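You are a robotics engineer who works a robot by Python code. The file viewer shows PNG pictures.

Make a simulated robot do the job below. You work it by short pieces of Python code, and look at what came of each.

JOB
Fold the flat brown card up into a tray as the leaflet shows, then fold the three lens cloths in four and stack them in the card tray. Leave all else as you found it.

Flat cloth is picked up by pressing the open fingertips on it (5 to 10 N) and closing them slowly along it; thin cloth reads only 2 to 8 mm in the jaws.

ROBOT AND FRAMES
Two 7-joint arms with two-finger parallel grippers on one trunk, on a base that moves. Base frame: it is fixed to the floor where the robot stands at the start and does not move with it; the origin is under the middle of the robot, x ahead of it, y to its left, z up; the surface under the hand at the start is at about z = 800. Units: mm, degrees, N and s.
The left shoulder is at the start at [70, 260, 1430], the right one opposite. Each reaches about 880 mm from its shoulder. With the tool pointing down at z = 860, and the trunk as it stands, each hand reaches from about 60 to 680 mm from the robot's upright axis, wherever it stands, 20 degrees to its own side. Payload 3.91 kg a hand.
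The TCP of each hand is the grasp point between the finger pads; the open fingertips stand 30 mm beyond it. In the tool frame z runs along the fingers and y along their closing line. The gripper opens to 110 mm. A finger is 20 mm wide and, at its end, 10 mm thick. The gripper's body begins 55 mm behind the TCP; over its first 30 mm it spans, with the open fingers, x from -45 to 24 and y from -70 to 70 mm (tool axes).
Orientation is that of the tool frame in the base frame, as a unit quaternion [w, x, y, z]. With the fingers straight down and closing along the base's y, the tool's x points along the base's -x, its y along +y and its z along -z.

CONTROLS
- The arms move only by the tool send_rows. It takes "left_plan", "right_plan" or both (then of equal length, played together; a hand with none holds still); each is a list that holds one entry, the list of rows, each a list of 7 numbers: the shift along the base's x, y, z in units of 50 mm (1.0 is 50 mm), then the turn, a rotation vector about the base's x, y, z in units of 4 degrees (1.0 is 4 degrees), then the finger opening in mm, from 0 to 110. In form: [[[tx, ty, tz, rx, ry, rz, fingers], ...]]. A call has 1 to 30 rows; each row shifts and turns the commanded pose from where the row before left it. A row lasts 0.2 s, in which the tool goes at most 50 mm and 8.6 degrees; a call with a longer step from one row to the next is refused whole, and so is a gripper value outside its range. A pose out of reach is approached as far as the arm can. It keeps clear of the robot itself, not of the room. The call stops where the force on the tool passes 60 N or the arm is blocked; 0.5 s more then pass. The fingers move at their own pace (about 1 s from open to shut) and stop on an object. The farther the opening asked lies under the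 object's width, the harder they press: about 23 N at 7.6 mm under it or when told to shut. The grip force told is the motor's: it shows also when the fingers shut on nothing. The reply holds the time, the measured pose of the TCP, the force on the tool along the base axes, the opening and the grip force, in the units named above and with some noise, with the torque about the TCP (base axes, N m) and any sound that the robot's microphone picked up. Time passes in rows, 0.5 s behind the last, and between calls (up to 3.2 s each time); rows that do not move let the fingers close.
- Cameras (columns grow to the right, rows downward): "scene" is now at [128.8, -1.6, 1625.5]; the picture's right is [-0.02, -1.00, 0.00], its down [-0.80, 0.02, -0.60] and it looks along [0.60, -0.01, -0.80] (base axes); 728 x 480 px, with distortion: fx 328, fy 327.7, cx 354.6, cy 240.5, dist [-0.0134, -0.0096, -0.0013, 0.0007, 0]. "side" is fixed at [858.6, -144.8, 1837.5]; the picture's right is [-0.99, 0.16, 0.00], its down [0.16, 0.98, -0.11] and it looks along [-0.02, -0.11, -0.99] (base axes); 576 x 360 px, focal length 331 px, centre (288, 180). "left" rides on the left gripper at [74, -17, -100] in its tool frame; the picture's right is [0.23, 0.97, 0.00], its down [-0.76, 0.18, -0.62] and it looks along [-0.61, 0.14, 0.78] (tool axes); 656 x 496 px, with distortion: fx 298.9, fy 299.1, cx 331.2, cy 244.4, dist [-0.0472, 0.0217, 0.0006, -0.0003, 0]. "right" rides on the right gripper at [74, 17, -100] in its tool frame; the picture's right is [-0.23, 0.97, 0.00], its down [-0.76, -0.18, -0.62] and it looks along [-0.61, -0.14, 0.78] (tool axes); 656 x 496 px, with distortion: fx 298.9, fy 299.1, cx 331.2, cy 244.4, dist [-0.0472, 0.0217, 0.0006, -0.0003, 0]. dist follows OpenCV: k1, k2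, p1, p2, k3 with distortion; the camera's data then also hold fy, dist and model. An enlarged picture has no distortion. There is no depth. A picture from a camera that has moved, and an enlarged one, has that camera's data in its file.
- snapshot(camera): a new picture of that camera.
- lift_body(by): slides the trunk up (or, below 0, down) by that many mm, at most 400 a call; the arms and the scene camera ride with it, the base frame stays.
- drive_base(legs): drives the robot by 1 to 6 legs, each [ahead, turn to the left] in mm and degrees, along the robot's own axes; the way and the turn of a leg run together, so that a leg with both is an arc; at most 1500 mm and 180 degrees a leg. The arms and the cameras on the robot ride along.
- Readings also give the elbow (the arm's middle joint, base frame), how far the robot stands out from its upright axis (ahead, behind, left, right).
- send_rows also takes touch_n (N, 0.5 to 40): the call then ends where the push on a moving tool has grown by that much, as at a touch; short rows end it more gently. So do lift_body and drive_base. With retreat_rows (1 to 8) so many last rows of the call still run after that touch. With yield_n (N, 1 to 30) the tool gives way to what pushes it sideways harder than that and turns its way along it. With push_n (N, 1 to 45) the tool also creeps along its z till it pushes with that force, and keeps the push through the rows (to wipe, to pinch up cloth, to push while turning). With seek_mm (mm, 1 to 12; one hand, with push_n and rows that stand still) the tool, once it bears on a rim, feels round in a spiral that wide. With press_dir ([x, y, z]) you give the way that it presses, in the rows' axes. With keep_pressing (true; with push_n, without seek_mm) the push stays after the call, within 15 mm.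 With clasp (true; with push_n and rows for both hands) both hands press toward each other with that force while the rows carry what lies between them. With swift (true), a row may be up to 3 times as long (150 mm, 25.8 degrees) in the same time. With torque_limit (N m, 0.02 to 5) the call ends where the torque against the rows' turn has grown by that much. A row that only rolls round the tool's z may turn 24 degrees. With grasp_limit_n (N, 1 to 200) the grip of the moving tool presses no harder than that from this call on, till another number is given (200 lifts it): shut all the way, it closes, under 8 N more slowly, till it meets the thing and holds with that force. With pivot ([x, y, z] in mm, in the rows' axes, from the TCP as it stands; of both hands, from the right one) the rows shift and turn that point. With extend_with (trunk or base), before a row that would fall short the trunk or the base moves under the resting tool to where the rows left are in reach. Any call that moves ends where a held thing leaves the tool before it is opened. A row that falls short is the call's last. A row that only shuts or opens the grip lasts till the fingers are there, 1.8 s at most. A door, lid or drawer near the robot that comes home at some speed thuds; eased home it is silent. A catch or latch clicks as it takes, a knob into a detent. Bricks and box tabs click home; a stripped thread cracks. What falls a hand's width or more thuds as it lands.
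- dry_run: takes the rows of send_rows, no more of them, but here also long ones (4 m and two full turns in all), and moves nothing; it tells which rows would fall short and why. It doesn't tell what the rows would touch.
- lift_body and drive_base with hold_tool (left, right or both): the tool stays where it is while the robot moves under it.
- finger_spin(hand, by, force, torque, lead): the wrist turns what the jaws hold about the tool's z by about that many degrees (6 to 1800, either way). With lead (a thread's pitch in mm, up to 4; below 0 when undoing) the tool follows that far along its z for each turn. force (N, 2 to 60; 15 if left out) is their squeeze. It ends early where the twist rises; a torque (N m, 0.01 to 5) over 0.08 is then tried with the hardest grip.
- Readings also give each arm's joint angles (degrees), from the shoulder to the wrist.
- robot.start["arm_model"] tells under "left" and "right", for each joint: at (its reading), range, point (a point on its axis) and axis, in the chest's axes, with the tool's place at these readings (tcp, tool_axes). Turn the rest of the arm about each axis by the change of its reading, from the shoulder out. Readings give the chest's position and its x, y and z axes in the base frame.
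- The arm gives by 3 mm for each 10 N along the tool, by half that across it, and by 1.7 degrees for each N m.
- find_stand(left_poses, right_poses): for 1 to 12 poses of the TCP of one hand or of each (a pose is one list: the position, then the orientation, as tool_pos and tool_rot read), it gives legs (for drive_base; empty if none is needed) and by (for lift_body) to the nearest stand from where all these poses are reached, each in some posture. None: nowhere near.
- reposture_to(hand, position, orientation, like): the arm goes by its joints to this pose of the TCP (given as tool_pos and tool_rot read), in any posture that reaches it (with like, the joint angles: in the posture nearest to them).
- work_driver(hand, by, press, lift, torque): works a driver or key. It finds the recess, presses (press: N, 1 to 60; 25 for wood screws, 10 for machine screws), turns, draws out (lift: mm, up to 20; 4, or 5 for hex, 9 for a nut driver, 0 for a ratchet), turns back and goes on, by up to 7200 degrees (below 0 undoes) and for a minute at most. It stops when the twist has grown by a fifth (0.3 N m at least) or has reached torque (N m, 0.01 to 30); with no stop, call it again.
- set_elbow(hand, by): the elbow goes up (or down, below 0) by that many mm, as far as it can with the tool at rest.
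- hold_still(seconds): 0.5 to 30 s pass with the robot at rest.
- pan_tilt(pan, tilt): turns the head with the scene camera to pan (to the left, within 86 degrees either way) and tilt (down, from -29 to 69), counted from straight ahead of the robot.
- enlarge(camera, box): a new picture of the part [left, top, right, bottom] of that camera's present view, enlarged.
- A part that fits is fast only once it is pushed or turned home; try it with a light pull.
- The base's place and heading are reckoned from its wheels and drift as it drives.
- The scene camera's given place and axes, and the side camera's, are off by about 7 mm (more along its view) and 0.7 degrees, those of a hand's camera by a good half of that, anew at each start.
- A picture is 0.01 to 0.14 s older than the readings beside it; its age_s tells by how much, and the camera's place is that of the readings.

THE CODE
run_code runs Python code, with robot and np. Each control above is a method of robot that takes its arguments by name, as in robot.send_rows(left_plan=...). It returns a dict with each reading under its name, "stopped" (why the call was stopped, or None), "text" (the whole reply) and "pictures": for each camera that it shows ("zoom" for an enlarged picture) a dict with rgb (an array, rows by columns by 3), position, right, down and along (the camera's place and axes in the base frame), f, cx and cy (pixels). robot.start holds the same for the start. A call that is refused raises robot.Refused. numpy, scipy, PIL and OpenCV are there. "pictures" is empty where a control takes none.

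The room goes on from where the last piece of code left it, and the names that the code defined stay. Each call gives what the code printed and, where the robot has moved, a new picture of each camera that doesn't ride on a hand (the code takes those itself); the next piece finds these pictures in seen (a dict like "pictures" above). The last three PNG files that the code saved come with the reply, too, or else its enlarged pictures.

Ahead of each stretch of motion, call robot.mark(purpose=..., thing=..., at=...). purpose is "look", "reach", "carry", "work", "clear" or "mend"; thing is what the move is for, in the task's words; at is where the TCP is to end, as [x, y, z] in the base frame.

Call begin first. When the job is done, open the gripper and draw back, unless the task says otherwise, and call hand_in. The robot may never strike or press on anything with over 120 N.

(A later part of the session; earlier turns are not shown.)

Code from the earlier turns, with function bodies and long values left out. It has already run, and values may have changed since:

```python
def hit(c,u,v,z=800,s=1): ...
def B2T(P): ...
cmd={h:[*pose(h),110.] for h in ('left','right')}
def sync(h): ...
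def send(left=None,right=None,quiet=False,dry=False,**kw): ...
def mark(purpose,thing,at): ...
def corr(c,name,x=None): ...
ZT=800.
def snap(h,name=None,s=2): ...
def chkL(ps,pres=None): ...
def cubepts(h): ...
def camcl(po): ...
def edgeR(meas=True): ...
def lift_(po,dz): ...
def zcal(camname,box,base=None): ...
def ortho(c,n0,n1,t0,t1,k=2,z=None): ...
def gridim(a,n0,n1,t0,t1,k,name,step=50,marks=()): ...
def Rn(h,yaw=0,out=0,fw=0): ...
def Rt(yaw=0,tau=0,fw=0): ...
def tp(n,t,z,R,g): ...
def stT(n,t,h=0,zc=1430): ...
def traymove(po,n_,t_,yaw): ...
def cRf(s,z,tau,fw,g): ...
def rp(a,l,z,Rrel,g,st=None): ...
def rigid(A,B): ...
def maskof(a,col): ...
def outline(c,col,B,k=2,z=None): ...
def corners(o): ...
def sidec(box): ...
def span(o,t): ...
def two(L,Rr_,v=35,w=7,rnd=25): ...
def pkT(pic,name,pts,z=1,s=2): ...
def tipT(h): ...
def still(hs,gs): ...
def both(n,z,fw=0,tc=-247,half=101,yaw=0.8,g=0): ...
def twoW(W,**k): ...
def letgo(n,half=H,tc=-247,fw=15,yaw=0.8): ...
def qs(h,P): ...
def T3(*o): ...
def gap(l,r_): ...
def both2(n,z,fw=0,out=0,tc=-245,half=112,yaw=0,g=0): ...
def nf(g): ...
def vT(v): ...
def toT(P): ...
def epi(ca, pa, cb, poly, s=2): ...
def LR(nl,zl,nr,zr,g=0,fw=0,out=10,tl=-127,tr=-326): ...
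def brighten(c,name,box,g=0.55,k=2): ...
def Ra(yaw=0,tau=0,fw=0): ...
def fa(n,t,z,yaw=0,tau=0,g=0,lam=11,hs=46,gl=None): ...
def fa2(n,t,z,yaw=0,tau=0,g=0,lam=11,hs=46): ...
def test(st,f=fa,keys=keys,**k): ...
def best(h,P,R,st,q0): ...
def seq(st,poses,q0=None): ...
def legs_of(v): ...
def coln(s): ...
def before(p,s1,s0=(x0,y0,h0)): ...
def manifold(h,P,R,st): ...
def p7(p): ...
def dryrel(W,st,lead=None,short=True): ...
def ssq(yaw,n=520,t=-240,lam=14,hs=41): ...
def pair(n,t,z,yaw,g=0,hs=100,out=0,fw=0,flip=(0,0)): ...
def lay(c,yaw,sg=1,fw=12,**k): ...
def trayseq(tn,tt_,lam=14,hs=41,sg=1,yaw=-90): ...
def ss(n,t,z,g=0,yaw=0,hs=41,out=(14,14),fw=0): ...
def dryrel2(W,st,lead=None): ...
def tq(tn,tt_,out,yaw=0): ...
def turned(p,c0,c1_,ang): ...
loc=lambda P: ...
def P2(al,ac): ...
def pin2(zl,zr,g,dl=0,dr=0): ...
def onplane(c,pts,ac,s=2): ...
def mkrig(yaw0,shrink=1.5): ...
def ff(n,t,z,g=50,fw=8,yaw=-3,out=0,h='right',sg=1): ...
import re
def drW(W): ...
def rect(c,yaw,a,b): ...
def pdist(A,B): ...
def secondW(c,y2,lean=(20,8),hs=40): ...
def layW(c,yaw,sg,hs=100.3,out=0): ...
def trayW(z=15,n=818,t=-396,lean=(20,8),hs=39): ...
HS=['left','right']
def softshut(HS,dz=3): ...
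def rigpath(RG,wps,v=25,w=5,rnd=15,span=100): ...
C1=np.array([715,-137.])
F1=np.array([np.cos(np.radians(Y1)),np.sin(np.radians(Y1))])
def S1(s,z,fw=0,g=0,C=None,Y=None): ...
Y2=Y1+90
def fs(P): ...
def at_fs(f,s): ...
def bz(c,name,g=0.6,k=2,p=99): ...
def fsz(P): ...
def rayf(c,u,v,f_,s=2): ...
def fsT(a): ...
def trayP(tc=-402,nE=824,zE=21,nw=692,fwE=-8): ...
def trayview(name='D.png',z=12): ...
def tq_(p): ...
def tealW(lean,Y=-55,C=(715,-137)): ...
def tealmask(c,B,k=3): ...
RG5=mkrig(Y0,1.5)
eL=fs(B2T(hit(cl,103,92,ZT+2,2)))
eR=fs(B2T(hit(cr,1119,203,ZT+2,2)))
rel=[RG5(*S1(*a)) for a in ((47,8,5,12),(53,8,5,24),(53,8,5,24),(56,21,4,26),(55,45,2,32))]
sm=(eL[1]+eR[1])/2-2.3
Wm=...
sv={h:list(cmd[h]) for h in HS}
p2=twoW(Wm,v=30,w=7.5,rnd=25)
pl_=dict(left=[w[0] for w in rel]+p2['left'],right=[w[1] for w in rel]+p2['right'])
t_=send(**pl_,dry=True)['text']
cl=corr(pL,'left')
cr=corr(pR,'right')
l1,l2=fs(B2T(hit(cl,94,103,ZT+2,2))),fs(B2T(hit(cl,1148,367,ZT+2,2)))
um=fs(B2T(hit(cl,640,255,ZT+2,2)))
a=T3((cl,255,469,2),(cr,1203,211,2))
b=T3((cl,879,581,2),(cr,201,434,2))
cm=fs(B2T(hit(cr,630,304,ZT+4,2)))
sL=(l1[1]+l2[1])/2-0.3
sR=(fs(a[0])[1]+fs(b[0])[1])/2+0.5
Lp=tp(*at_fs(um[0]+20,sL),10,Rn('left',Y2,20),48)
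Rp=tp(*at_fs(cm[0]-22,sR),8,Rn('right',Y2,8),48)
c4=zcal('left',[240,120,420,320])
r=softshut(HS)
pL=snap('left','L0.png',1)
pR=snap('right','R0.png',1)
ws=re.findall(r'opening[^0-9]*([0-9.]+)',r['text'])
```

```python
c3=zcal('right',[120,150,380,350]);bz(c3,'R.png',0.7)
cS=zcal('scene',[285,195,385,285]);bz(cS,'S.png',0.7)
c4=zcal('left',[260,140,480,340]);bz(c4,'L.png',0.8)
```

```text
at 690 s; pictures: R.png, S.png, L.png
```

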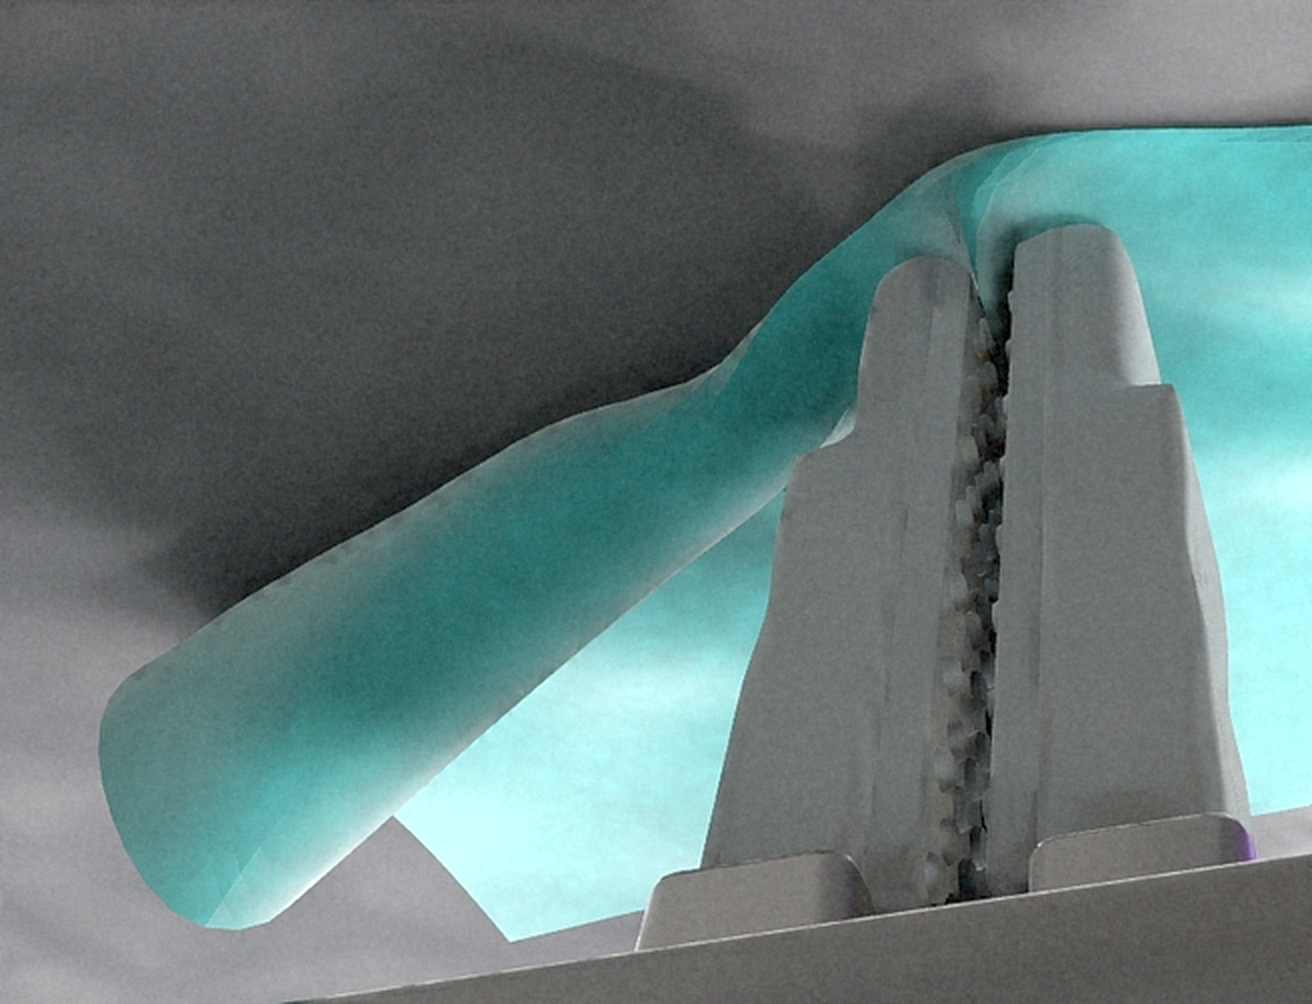

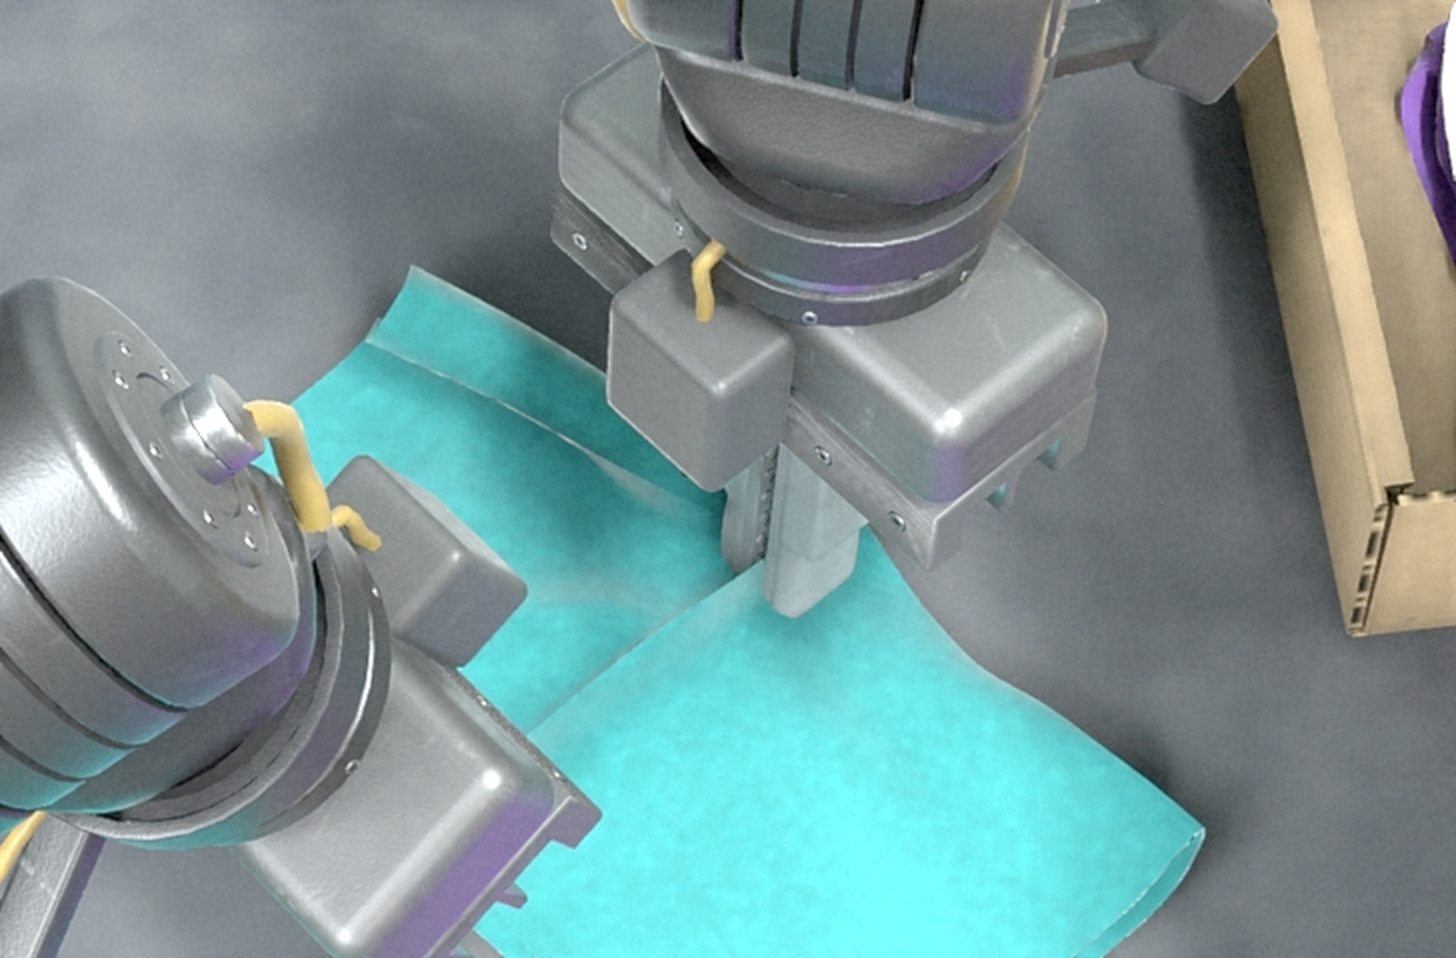

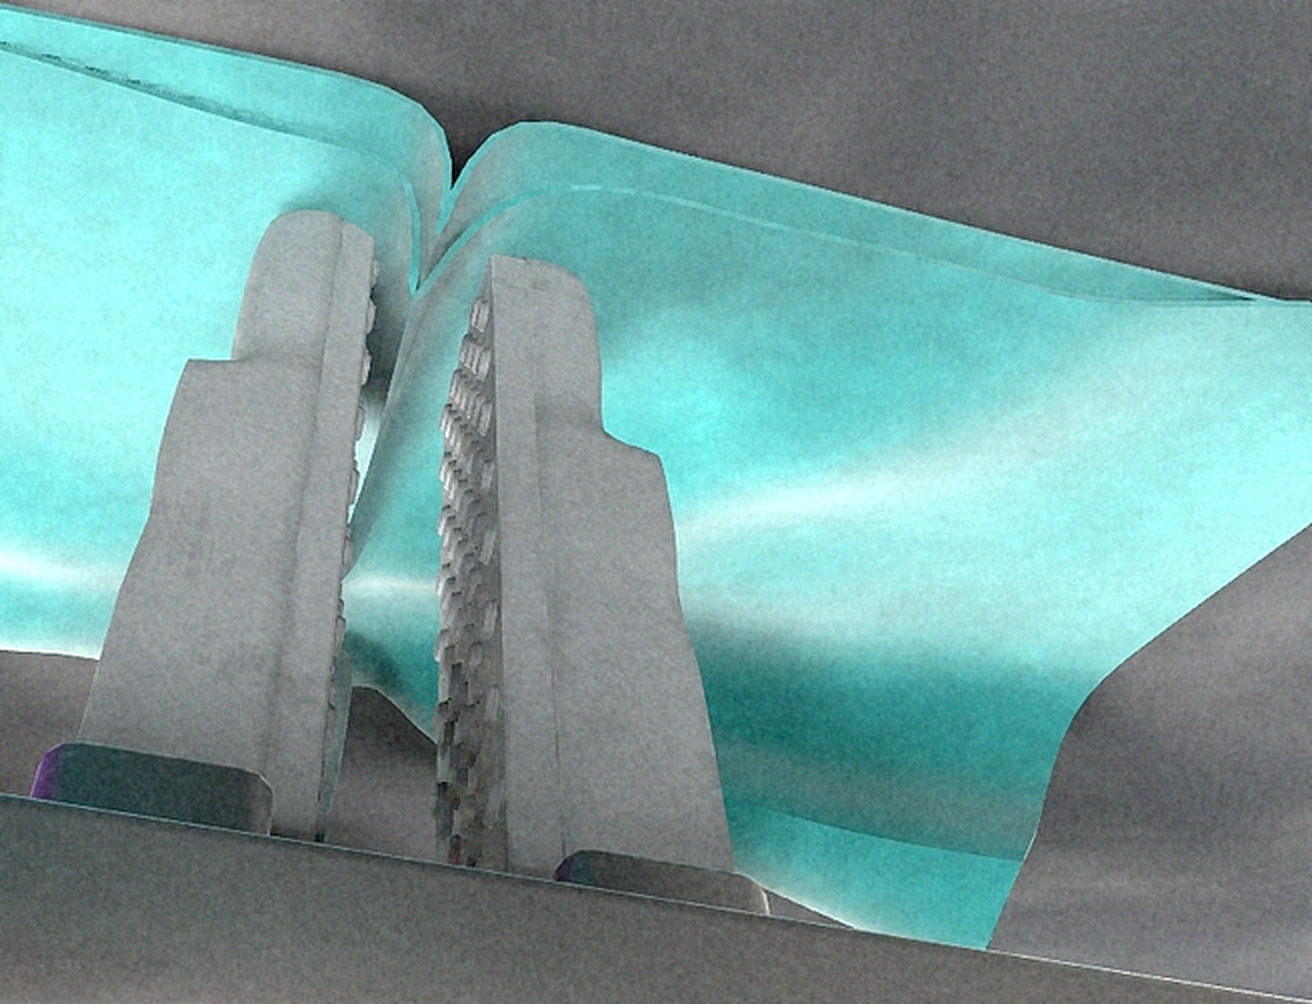

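```python
P,R_,g=cmd['left']
r=send(left=[(P+[0,0,2.2],R_,0)]*4)
for h in HS: sync(h);cmd[h][2]=0.
print(tipT('left'),tipT('right'))
if r['left_gripper_width']<7:
    RG6=mkrig(Y2,1.0);c0=(tipT('left')+tipT('right'))/2
    pl_,pp=rigpath(RG6,[(*c0,Y2,0,0),(c0[0],c0[1],38,Y2,0,0)],v=11)
    mark('work','teal lens cloth: fold in four',RG6(c0[0],c0[1],135,Y2)[1][0])
    r=send(**pl_)
pL=snap('left','L.png',2);pR=snap('right','R.png',2)
cS=zcal('scene',[285,190,385,280]);bz(cS,'S.png',0.7,1)
```

```text
t 690.6 stopped: None
  left [691.4  54.5 834.9] z [0.25, -0.234, -0.94] F [0.2, -0.8, 0.0] M [0.03, -0.03, 0.01] w 4.9 g 7.6 q [58.6, 29.1, -100.8, 107.7, -49.2, -42.3, 106.6] el [629.0, 356.0, 1148.0]
  > left joints allow a turn about the tool's z of: [300.0, -70.0]
  > stops so far: 6, the hardest at 78 N
[694.2 -94.    6.7] [ 736.9 -166.2    4.3]
rig centre [ 715.5 -130.1    5.5] span 83.9
t 692.0 stopped: None
  left [692.2  54.2 867.6] z [0.252, -0.235, -0.939] F [-0.1, -0.5, -0.2] M [0.05, -0.03, 0.01] w 5.5 g 3.0 q [61.9, 29.2, -99.2, 112.5, -56.2, -41.9, 114.0] el [639.0, 356.0, 1166.0]
  right [758.5 -18.  866.3] z [-0.099, 0.103, -0.99] F [0.1, -0.2, 0.9] M [0.03, 0.0, 0.01] w 2.3 g 2.3 q [79.4, -8.9, -120.6, 67.3, -54.4, 7.5, 34.2] el [710.0, -235.0, 1250.0]
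  > left joints allow a turn about the tool's z of: [300.0, -60.0]
  > right joints allow a turn about the tool's z of: [160.0, -220.0]
  > stops so far: 6, the hardest at 78 N
at 692 s; pictures: scene, side, L.png, R.png, S.png
```

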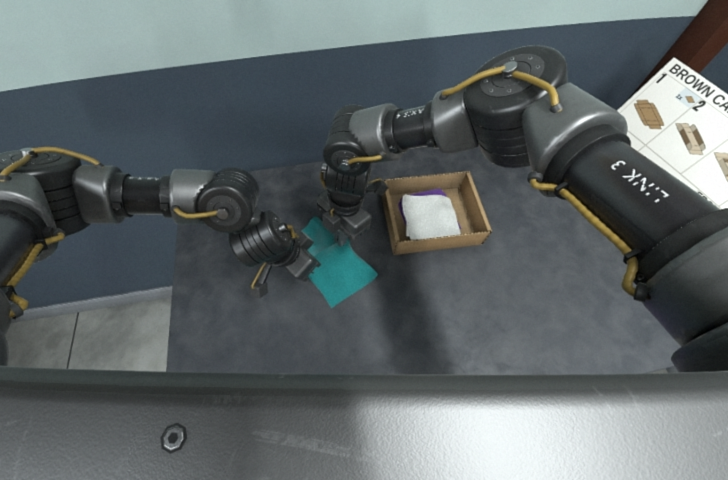

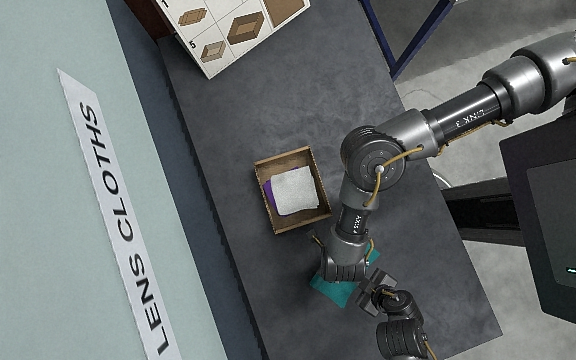

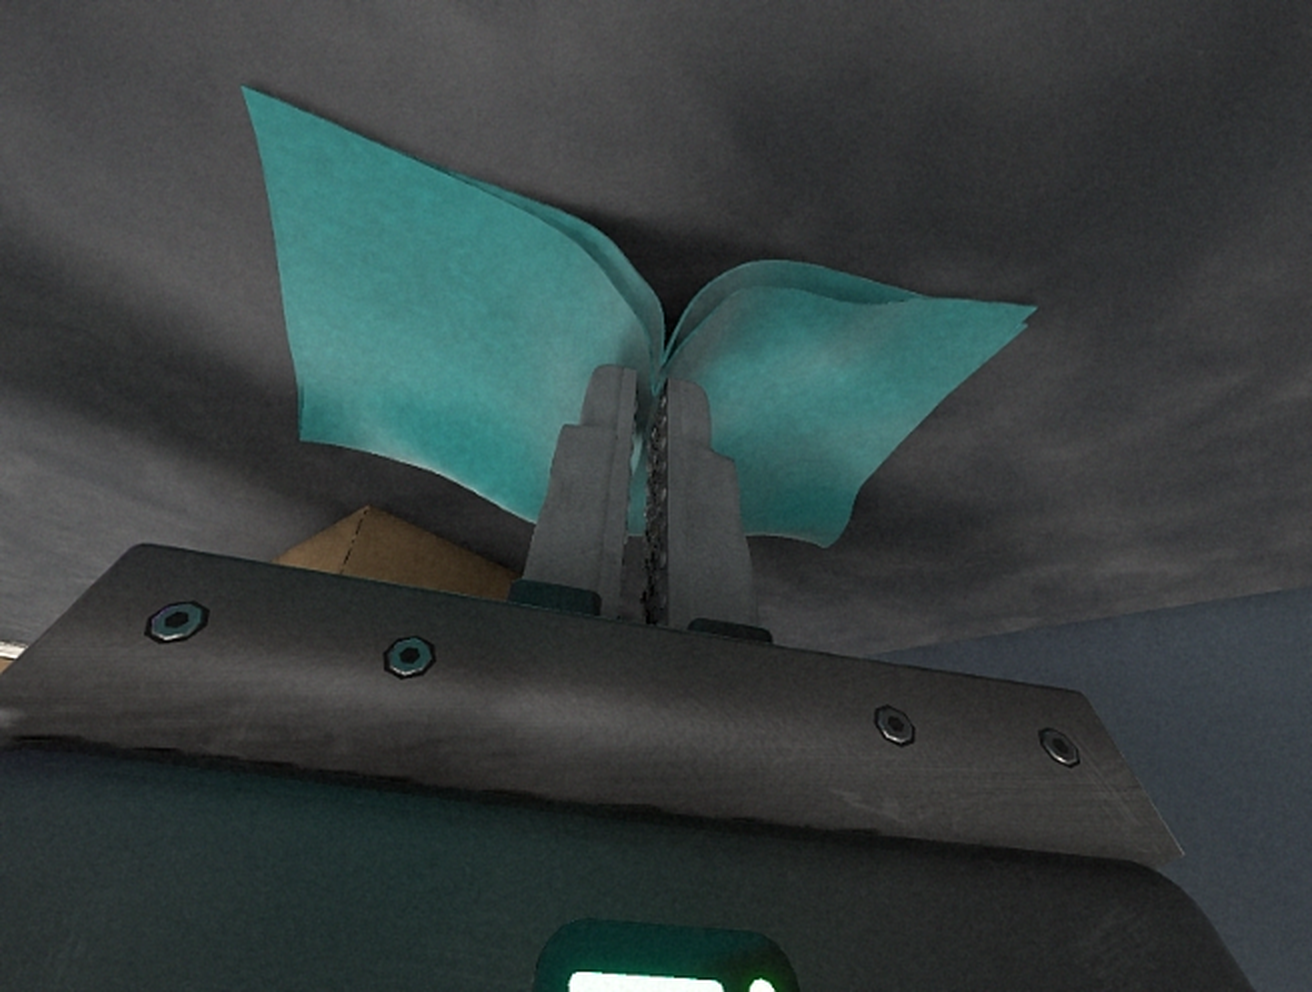

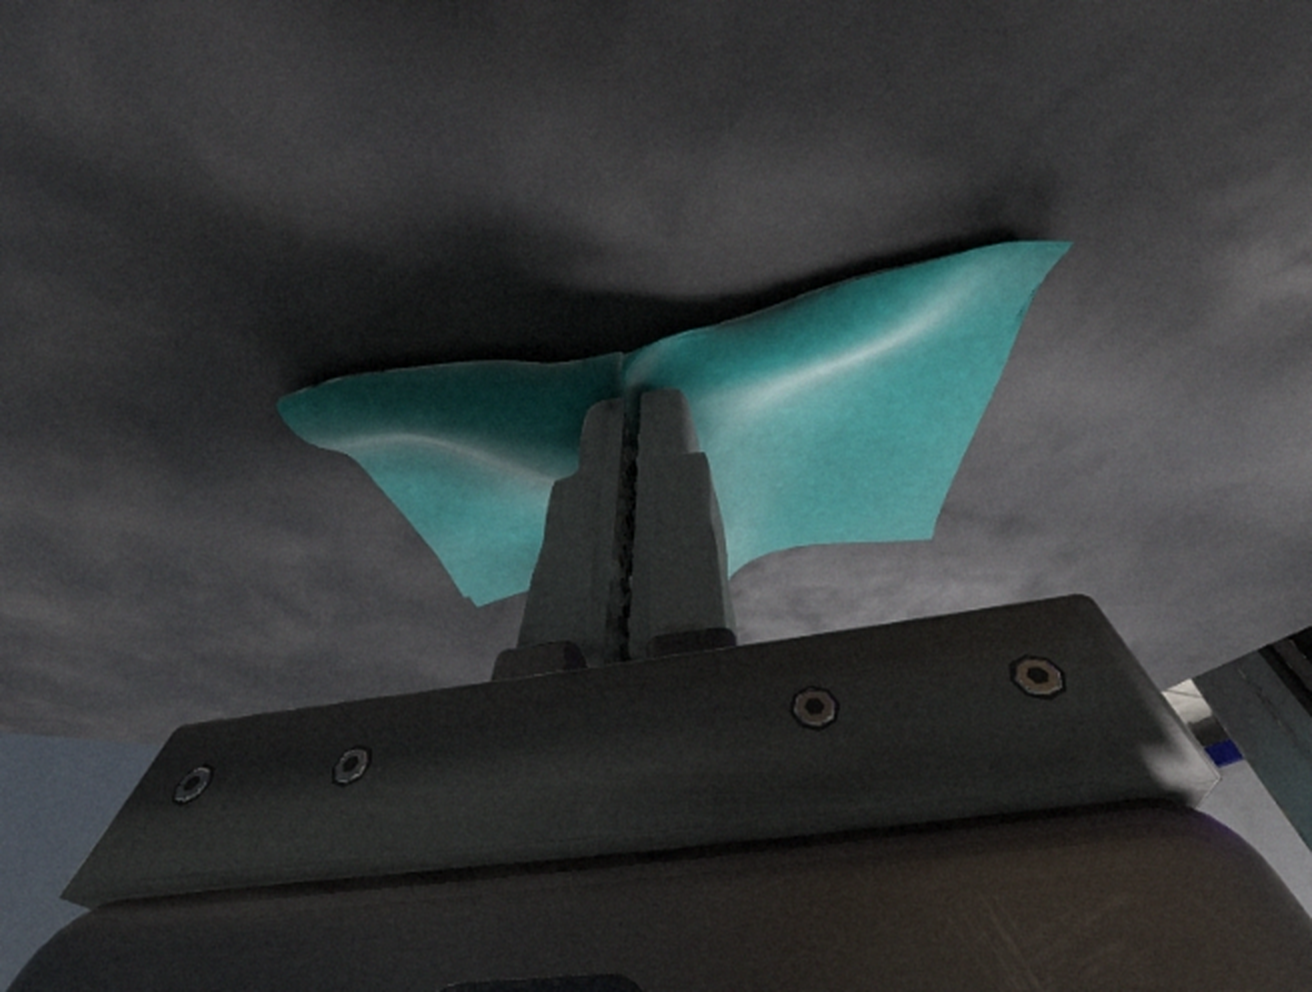

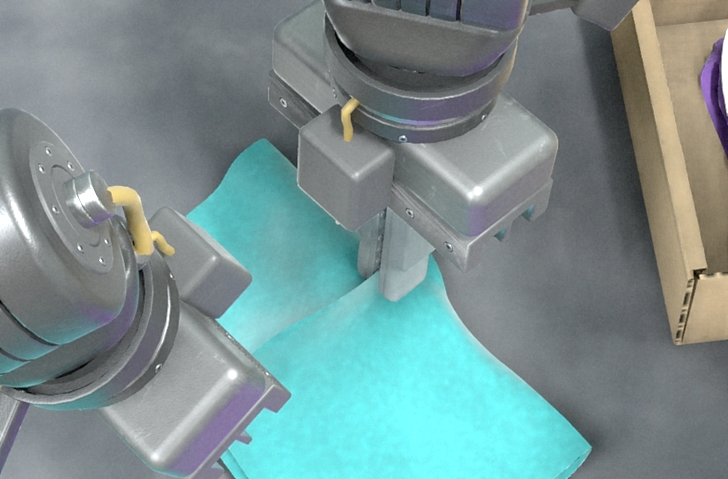

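```python
A,B=trayP(-401,824,28,692,-8)
wps=[(c0[0],c0[1],38,Y2,0,0),(c0[0],c0[1],130,Y2,0,0),(668,-200,150,22,0,0),(622,-310,152,6,0,0),(632,-392,147,-1,0,0)]
pl_,pp=rigpath(RG6,wps,v=21,w=5,rnd=16);print(len(pp))
t_=send(**pl_,dry=True)['text'];assert t_.startswith('every')
mark('carry','teal lens cloth',RG6(*A[-1])[1][0])
r=send(**pl_)
print(tipT('left'),tipT('right'))
pL=snap('left','L.png',2);pR=snap('right','R.png',2)
cS=zcal('scene',[380,190,530,320]);bz(cS,'S.png',0.7,1)
```

```text
22
every row is in reach
t 696.9 stopped: None
  left [ 692.  -206.3  976.4] z [0.062, -0.338, -0.939] F [-0.2, -0.5, -0.2] M [0.05, -0.03, 0.02] w 5.5 g 3.3 q [78.3, -8.3, -97.5, 90.4, -64.4, -17.1, 103.2] el [704.0, 114.0, 1255.0]
  right [ 703.2 -303.   974.9] z [-0.024, 0.139, -0.99] F [0.5, -0.2, 1.0] M [0.03, 0.06, 0.03] w 2.3 g 1.8 q [91.3, 41.3, -114.8, 120.0, -60.9, -7.7, 65.7] el [659.0, -550.0, 1328.0]
  > left joints allow a turn about the tool's z of: [300.0, -70.0]
  > right joints allow a turn about the tool's z of: [100.0, -240.0]
  > stops so far: 6, the hardest at 78 N
[ 636.2 -351.5  148.2] [ 628.  -434.   145.2]
at 697 s; pictures: scene, side, L.png, R.png, S.png
```

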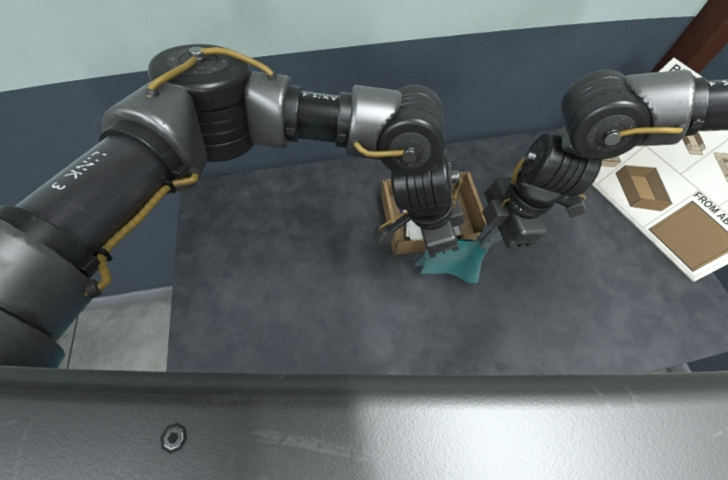

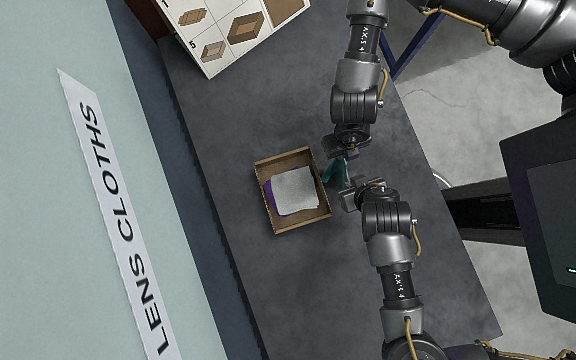

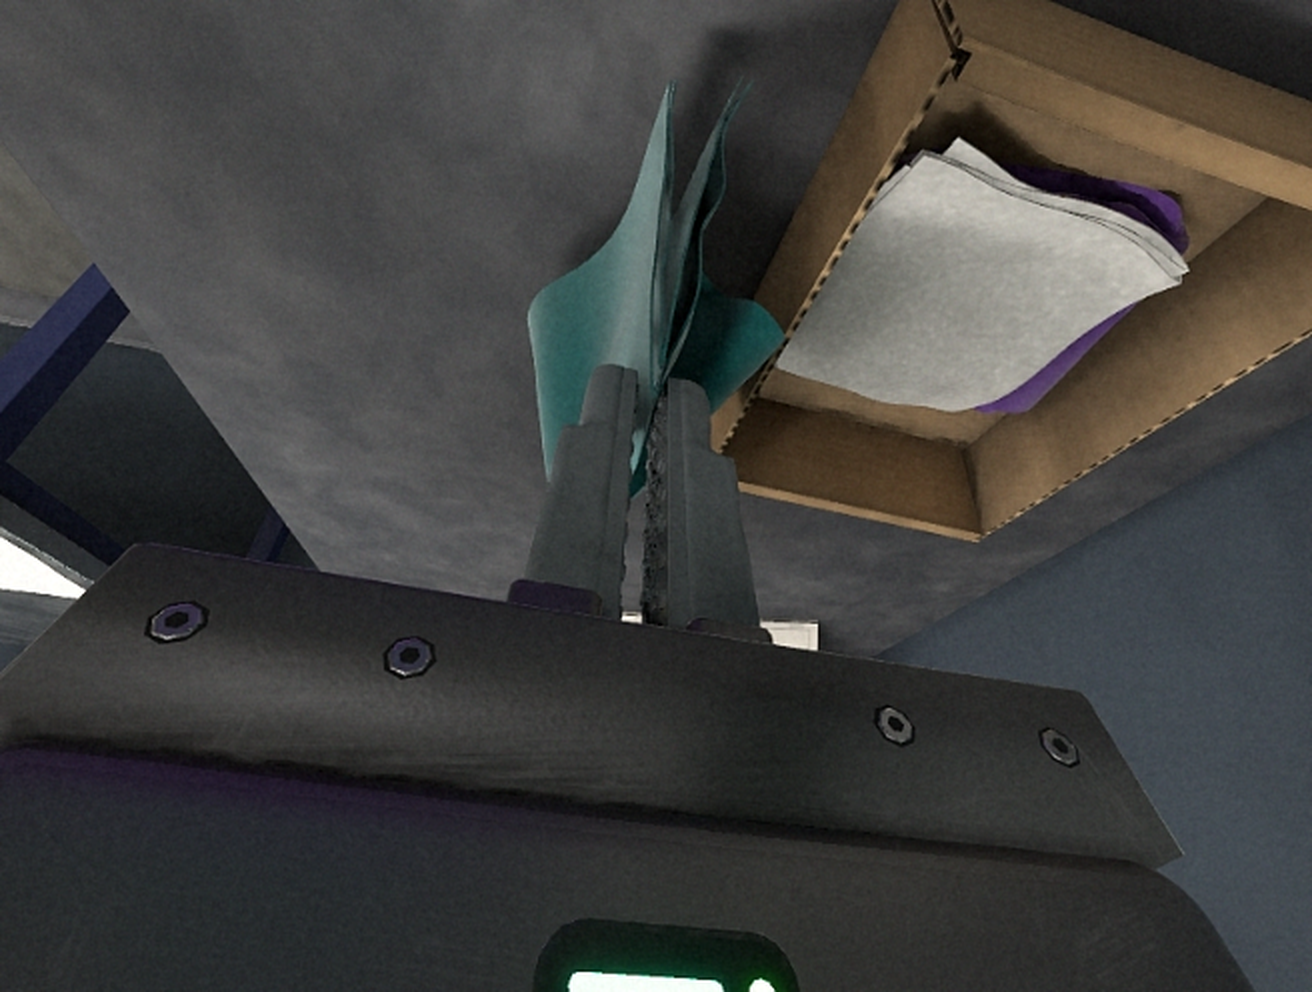

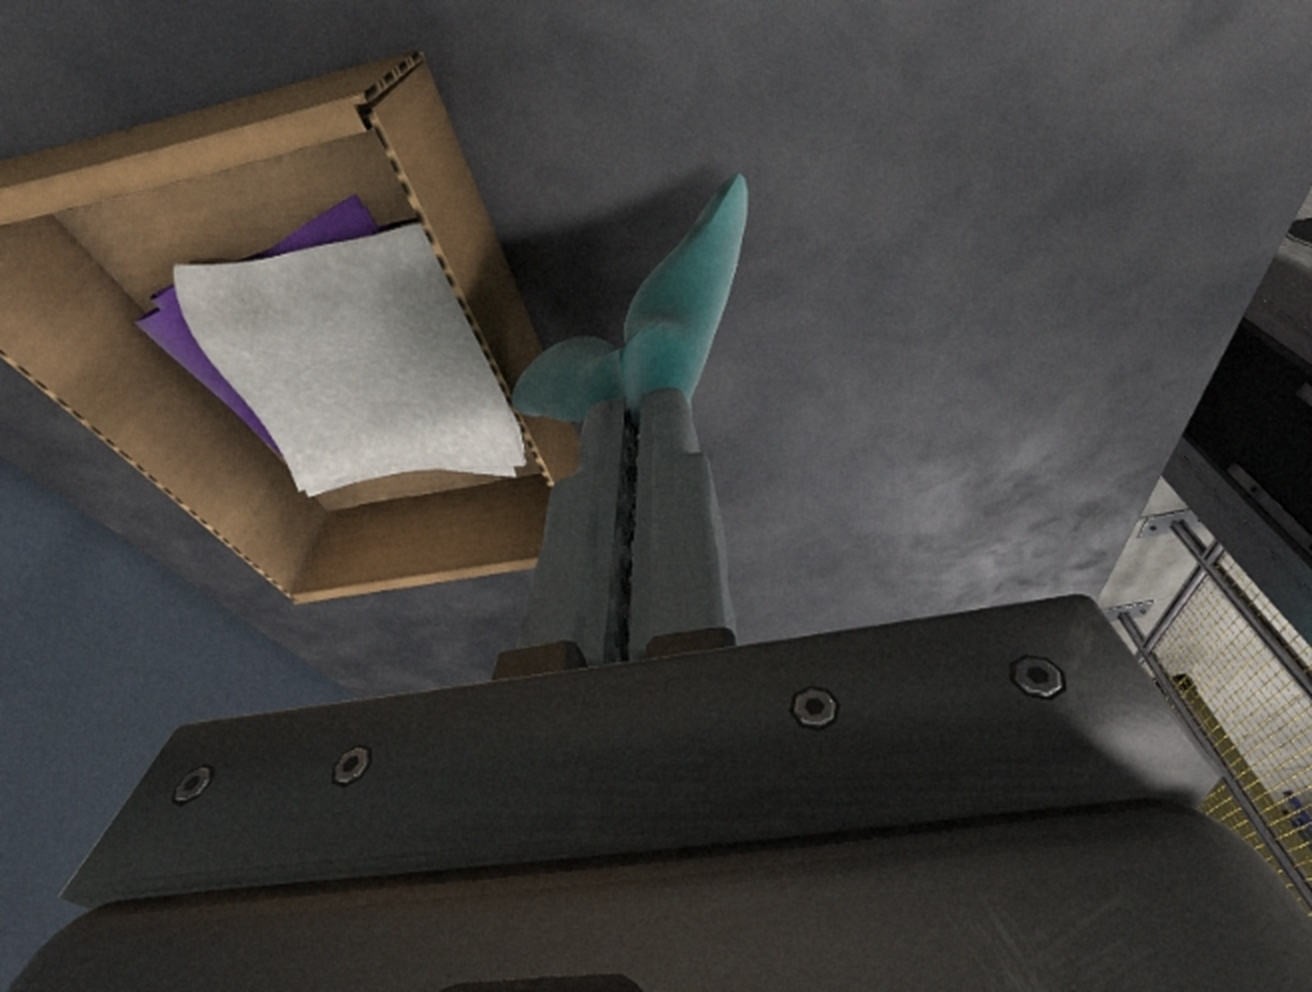

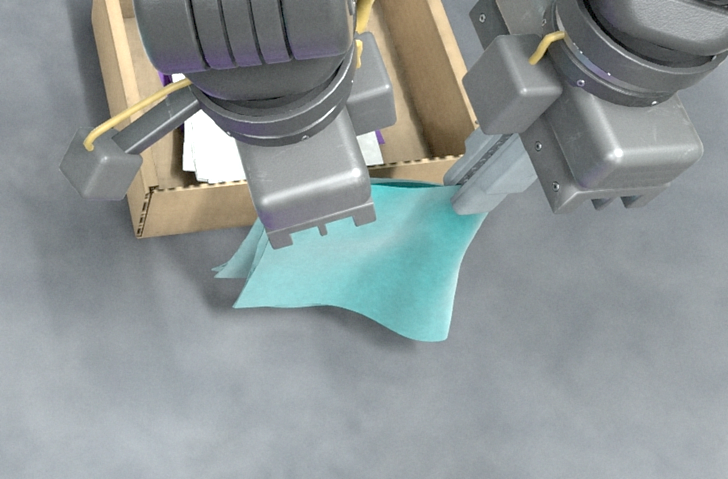

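```python
cl=corr(pL,'left');cr=corr(pR,'right')
print('far crease end',T3((cl,783,340,2),(cr,514,402,2)),'near crease end',T3((cl,529,312,2),(cr,742,174,2),(cS,446,339,1)))
print('near loose',T3((cl,671,83,2),(cS,234,307,1)),'far loose',T3((cl,745,78,2),(cS,213,271,1)))
print('white far-left corner',T3((cl,1181,281,2),(cr,309,495,2)),'white near-right',T3((cl,779,368,2),(cr,419,222,2)))
c3=zcal('right',[235,130,385,230]);bz(c3,'R.png',0.7)
c4=zcal('left',[320,100,420,230]);bz(c4,'L.png',0.6)
cD2=sidec([305,135,375,215]);bz(cD2,'D.png',0.6)
```

```text
far crease end ([691.2, -395.2, 65.8], [0.2, 0.2]) near crease end ([586.3, -445.0, 30.2], [1.6, 0.4, 1.8])
near loose ([629.3, -329.4, 31.5], [1.3, 1.3]) far loose ([651.2, -320.4, 38.3], [0.4, 0.4])
white far-left corner ([836.9, -347.3, 37.0], [1.2, 1.2]) white near-right ([712.9, -455.8, 19.1], [1.5, 1.5])
at 697 s; pictures: R.png, L.png, D.png
```

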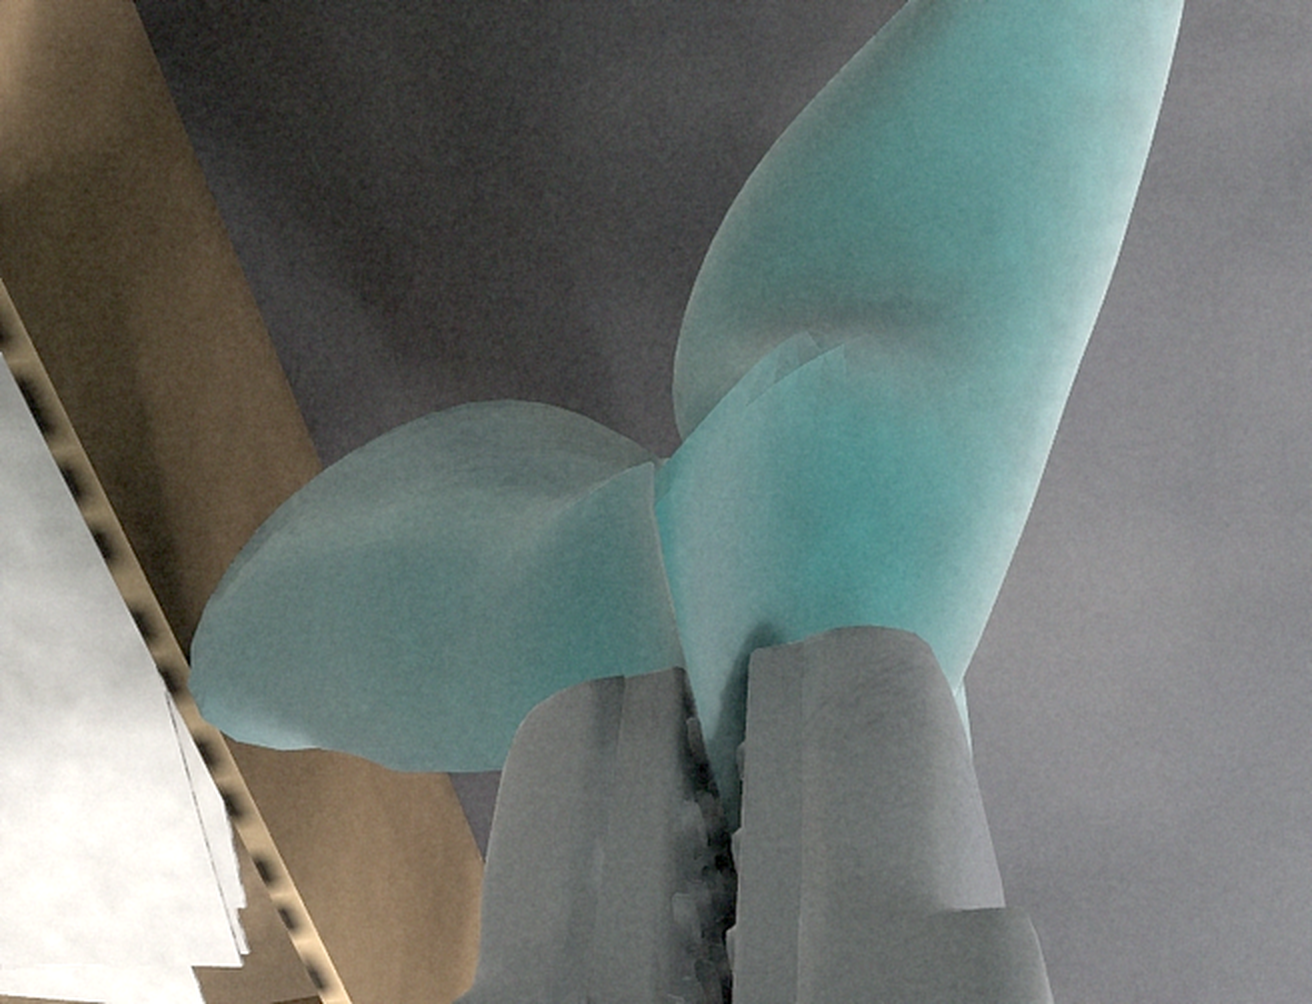

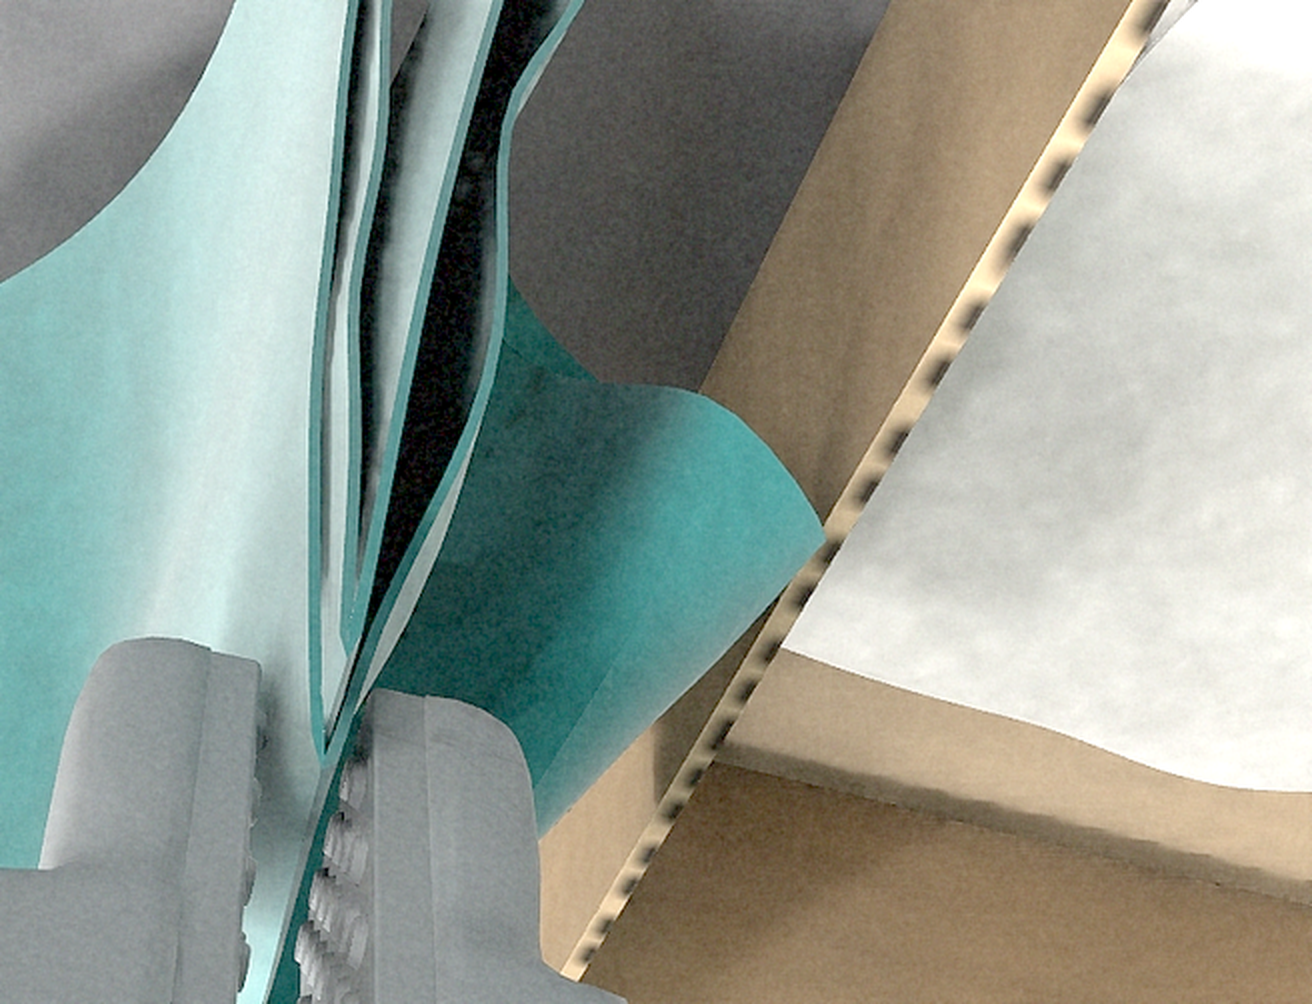

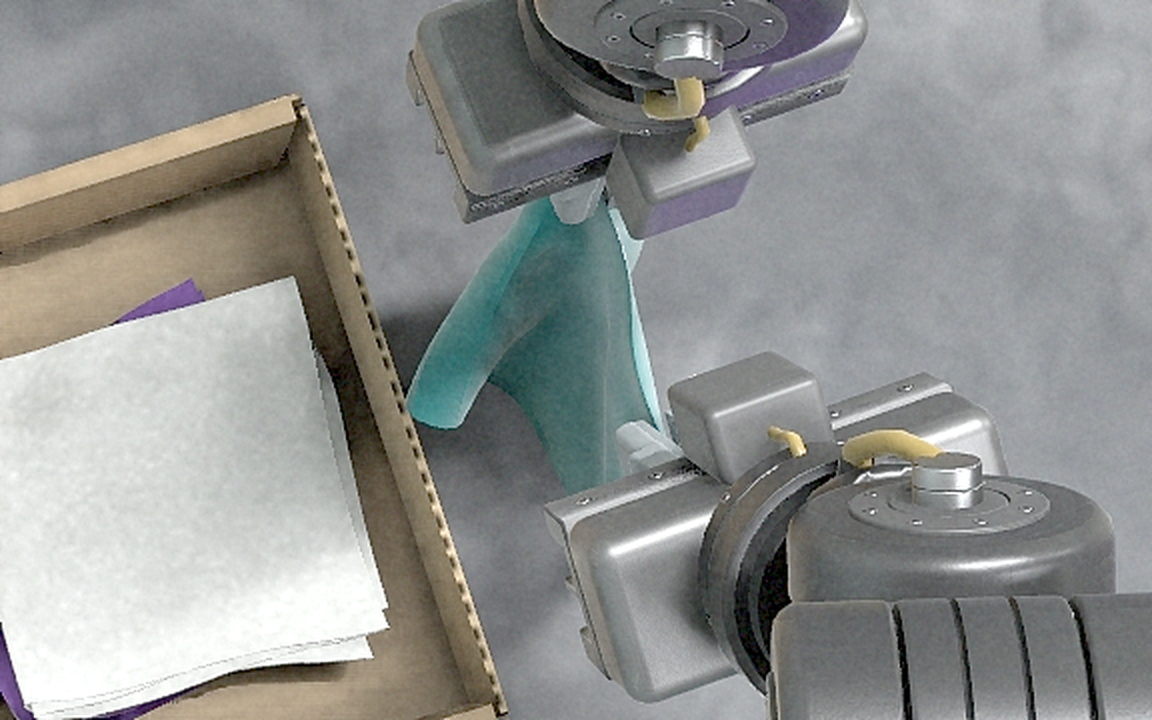

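```python
here=(632,-392,147,-1,0,0)
for tc in (-535,-525,-515):
    wps=[here,(618,-410,140,-1,0,0),(618,tc+15,130,-3,0,0),(640,tc,128,-3,0,0),(666,tc+2,127,-3,0,0),(670,-470,127,-3,0,0),(678,-401,129,-3,0,0)]
    pl_,pp=rigpath(RG6,wps,v=18,w=5,rnd=12);print(tc,len(pp));send(**pl_,dry=True)
```

```text
-535 20
left hand would fall short: row 7, 8, 9, 10, 11 (row 7: joint 2 at its end (1 is at the shoulder); short by 6.0 mm and 0.0 degrees; another posture of the arm reaches the last pose; with extend_with the robot looks for a place from which the rows are in reach)
-525 19
left hand would fall short: row 7, 8, 9, 10 (row 7: joint 2 at its end (1 is at the shoulder); short by 4.0 mm and 0.0 degrees; another posture of the arm reaches the last pose; with extend_with the robot looks for a place from which the rows are in reach)
-515 18
left hand would fall short: row 7, 8, 9, 10 (row 7: joint 2 at its end (1 is at the shoulder); short by 3.0 mm and 0.0 degrees; another posture of the arm reaches the last pose; with extend_with the robot looks for a place from which the rows are in reach)
at 697 s; pictures: scene, side
```

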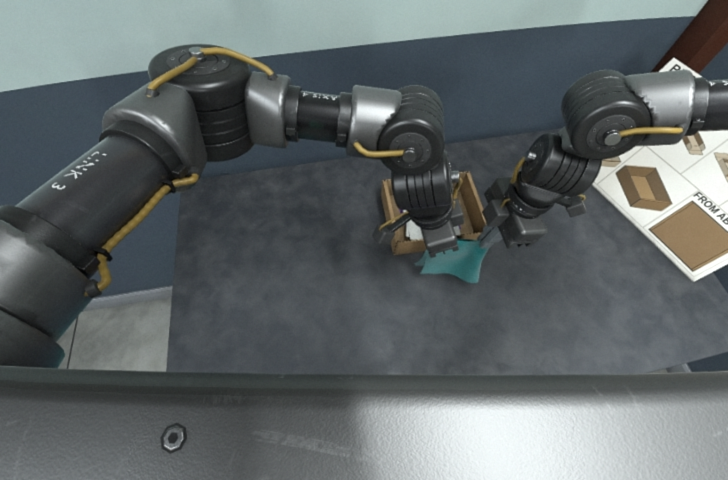

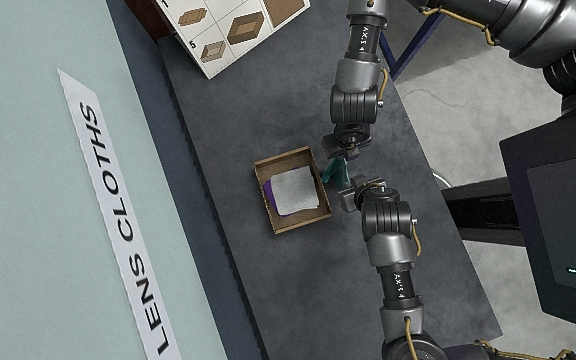

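```python
def rigpath(RG,wps,v=25,w=5,rnd=15,span=100):
    A=np.array([tuple(p)+(0,)*(7-len(p)) for p in wps],float);d=np.diff(A,axis=0)
    cost=np.maximum.reduce([(np.linalg.norm(d[:,:3],axis=1)+0.5*np.abs(np.radians(d[:,3]))*span)/v,np.linalg.norm(d[:,[3,4,6]],axis=1)/w,np.abs(d[:,5])/20,np.full(len(d),1e-3)])
    S=np.r_[0,np.cumsum(cost)];L=S[-1];N=int(np.ceil(L+1.5));vel=np.ones(N)
    if N>=4: vel[0]=vel[-1]=.4
    if N>=7: vel[1]=vel[-2]=.8
    s=np.cumsum(vel)/vel.sum()*L;f=lambda x:np.array([np.interp(x,S,A[:,k]) for k in range(7)]);out=[]
    for x in s:
        x=min(x,L);hw=min(rnd/v,x,L-x);p=np.mean([f(x+e) for e in np.linspace(-hw,hw,7)],0);p[5]=f(x)[5];out.append(p)
    P=[RG(*p) for p in out];return dict(left=[p[0] for p in P],right=[p[1] for p in P]),out
for yw,ro,tc,nn_ in ((-3,-8,-528,666),(-12,0,-515,660),(-12,-6,-515,660),(-20,0,-503,655),(-20,-5,-503,655),(-28,0,-495,650)):
    wps=[here,(618,-410,140,yw*.3,0,0,ro*.3),(616,tc+12,130,yw,0,0,ro),(636,tc,128,yw,0,0,ro),(nn_,tc+2,127,yw,0,0,ro),(670,-455,127,-3,0,0),(678,-401,129,-3,0,0)]
    pl_,pp=rigpath(RG6,wps,v=18,w=5,rnd=12);print(yw,ro,tc,len(pp),drW(list(zip(pl_['left'],pl_['right']))))
```

```text
-3 -8 -528 19 left : row 10 (row 10: body; short by 13.0 mm and 0.0 degrees
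-12 0 -515 18 left : row 7, 8, 9 (row 7: joint 2 at its end ; short by 4.0 mm and 0.0 degrees
-12 -6 -515 18 left : row 9, 10 (row 9: joint 2 at its end ; short by 3.0 mm and 0.0 degrees
-20 0 -503 18 left : row 8, 9, 10 (row 8: joint 2 at its end ; short by 12.0 mm and 1.0 degrees
-20 -5 -503 18 left : row 9, 10 (row 9: joint 2 at its end ; short by 3.0 mm and 0.0 degrees
-28 0 -495 19 left : row 8, 9 (row 8: joint 2 at its end ; short by 15.0 mm and 2.0 degrees
at 697 s; pictures: scene, side
```

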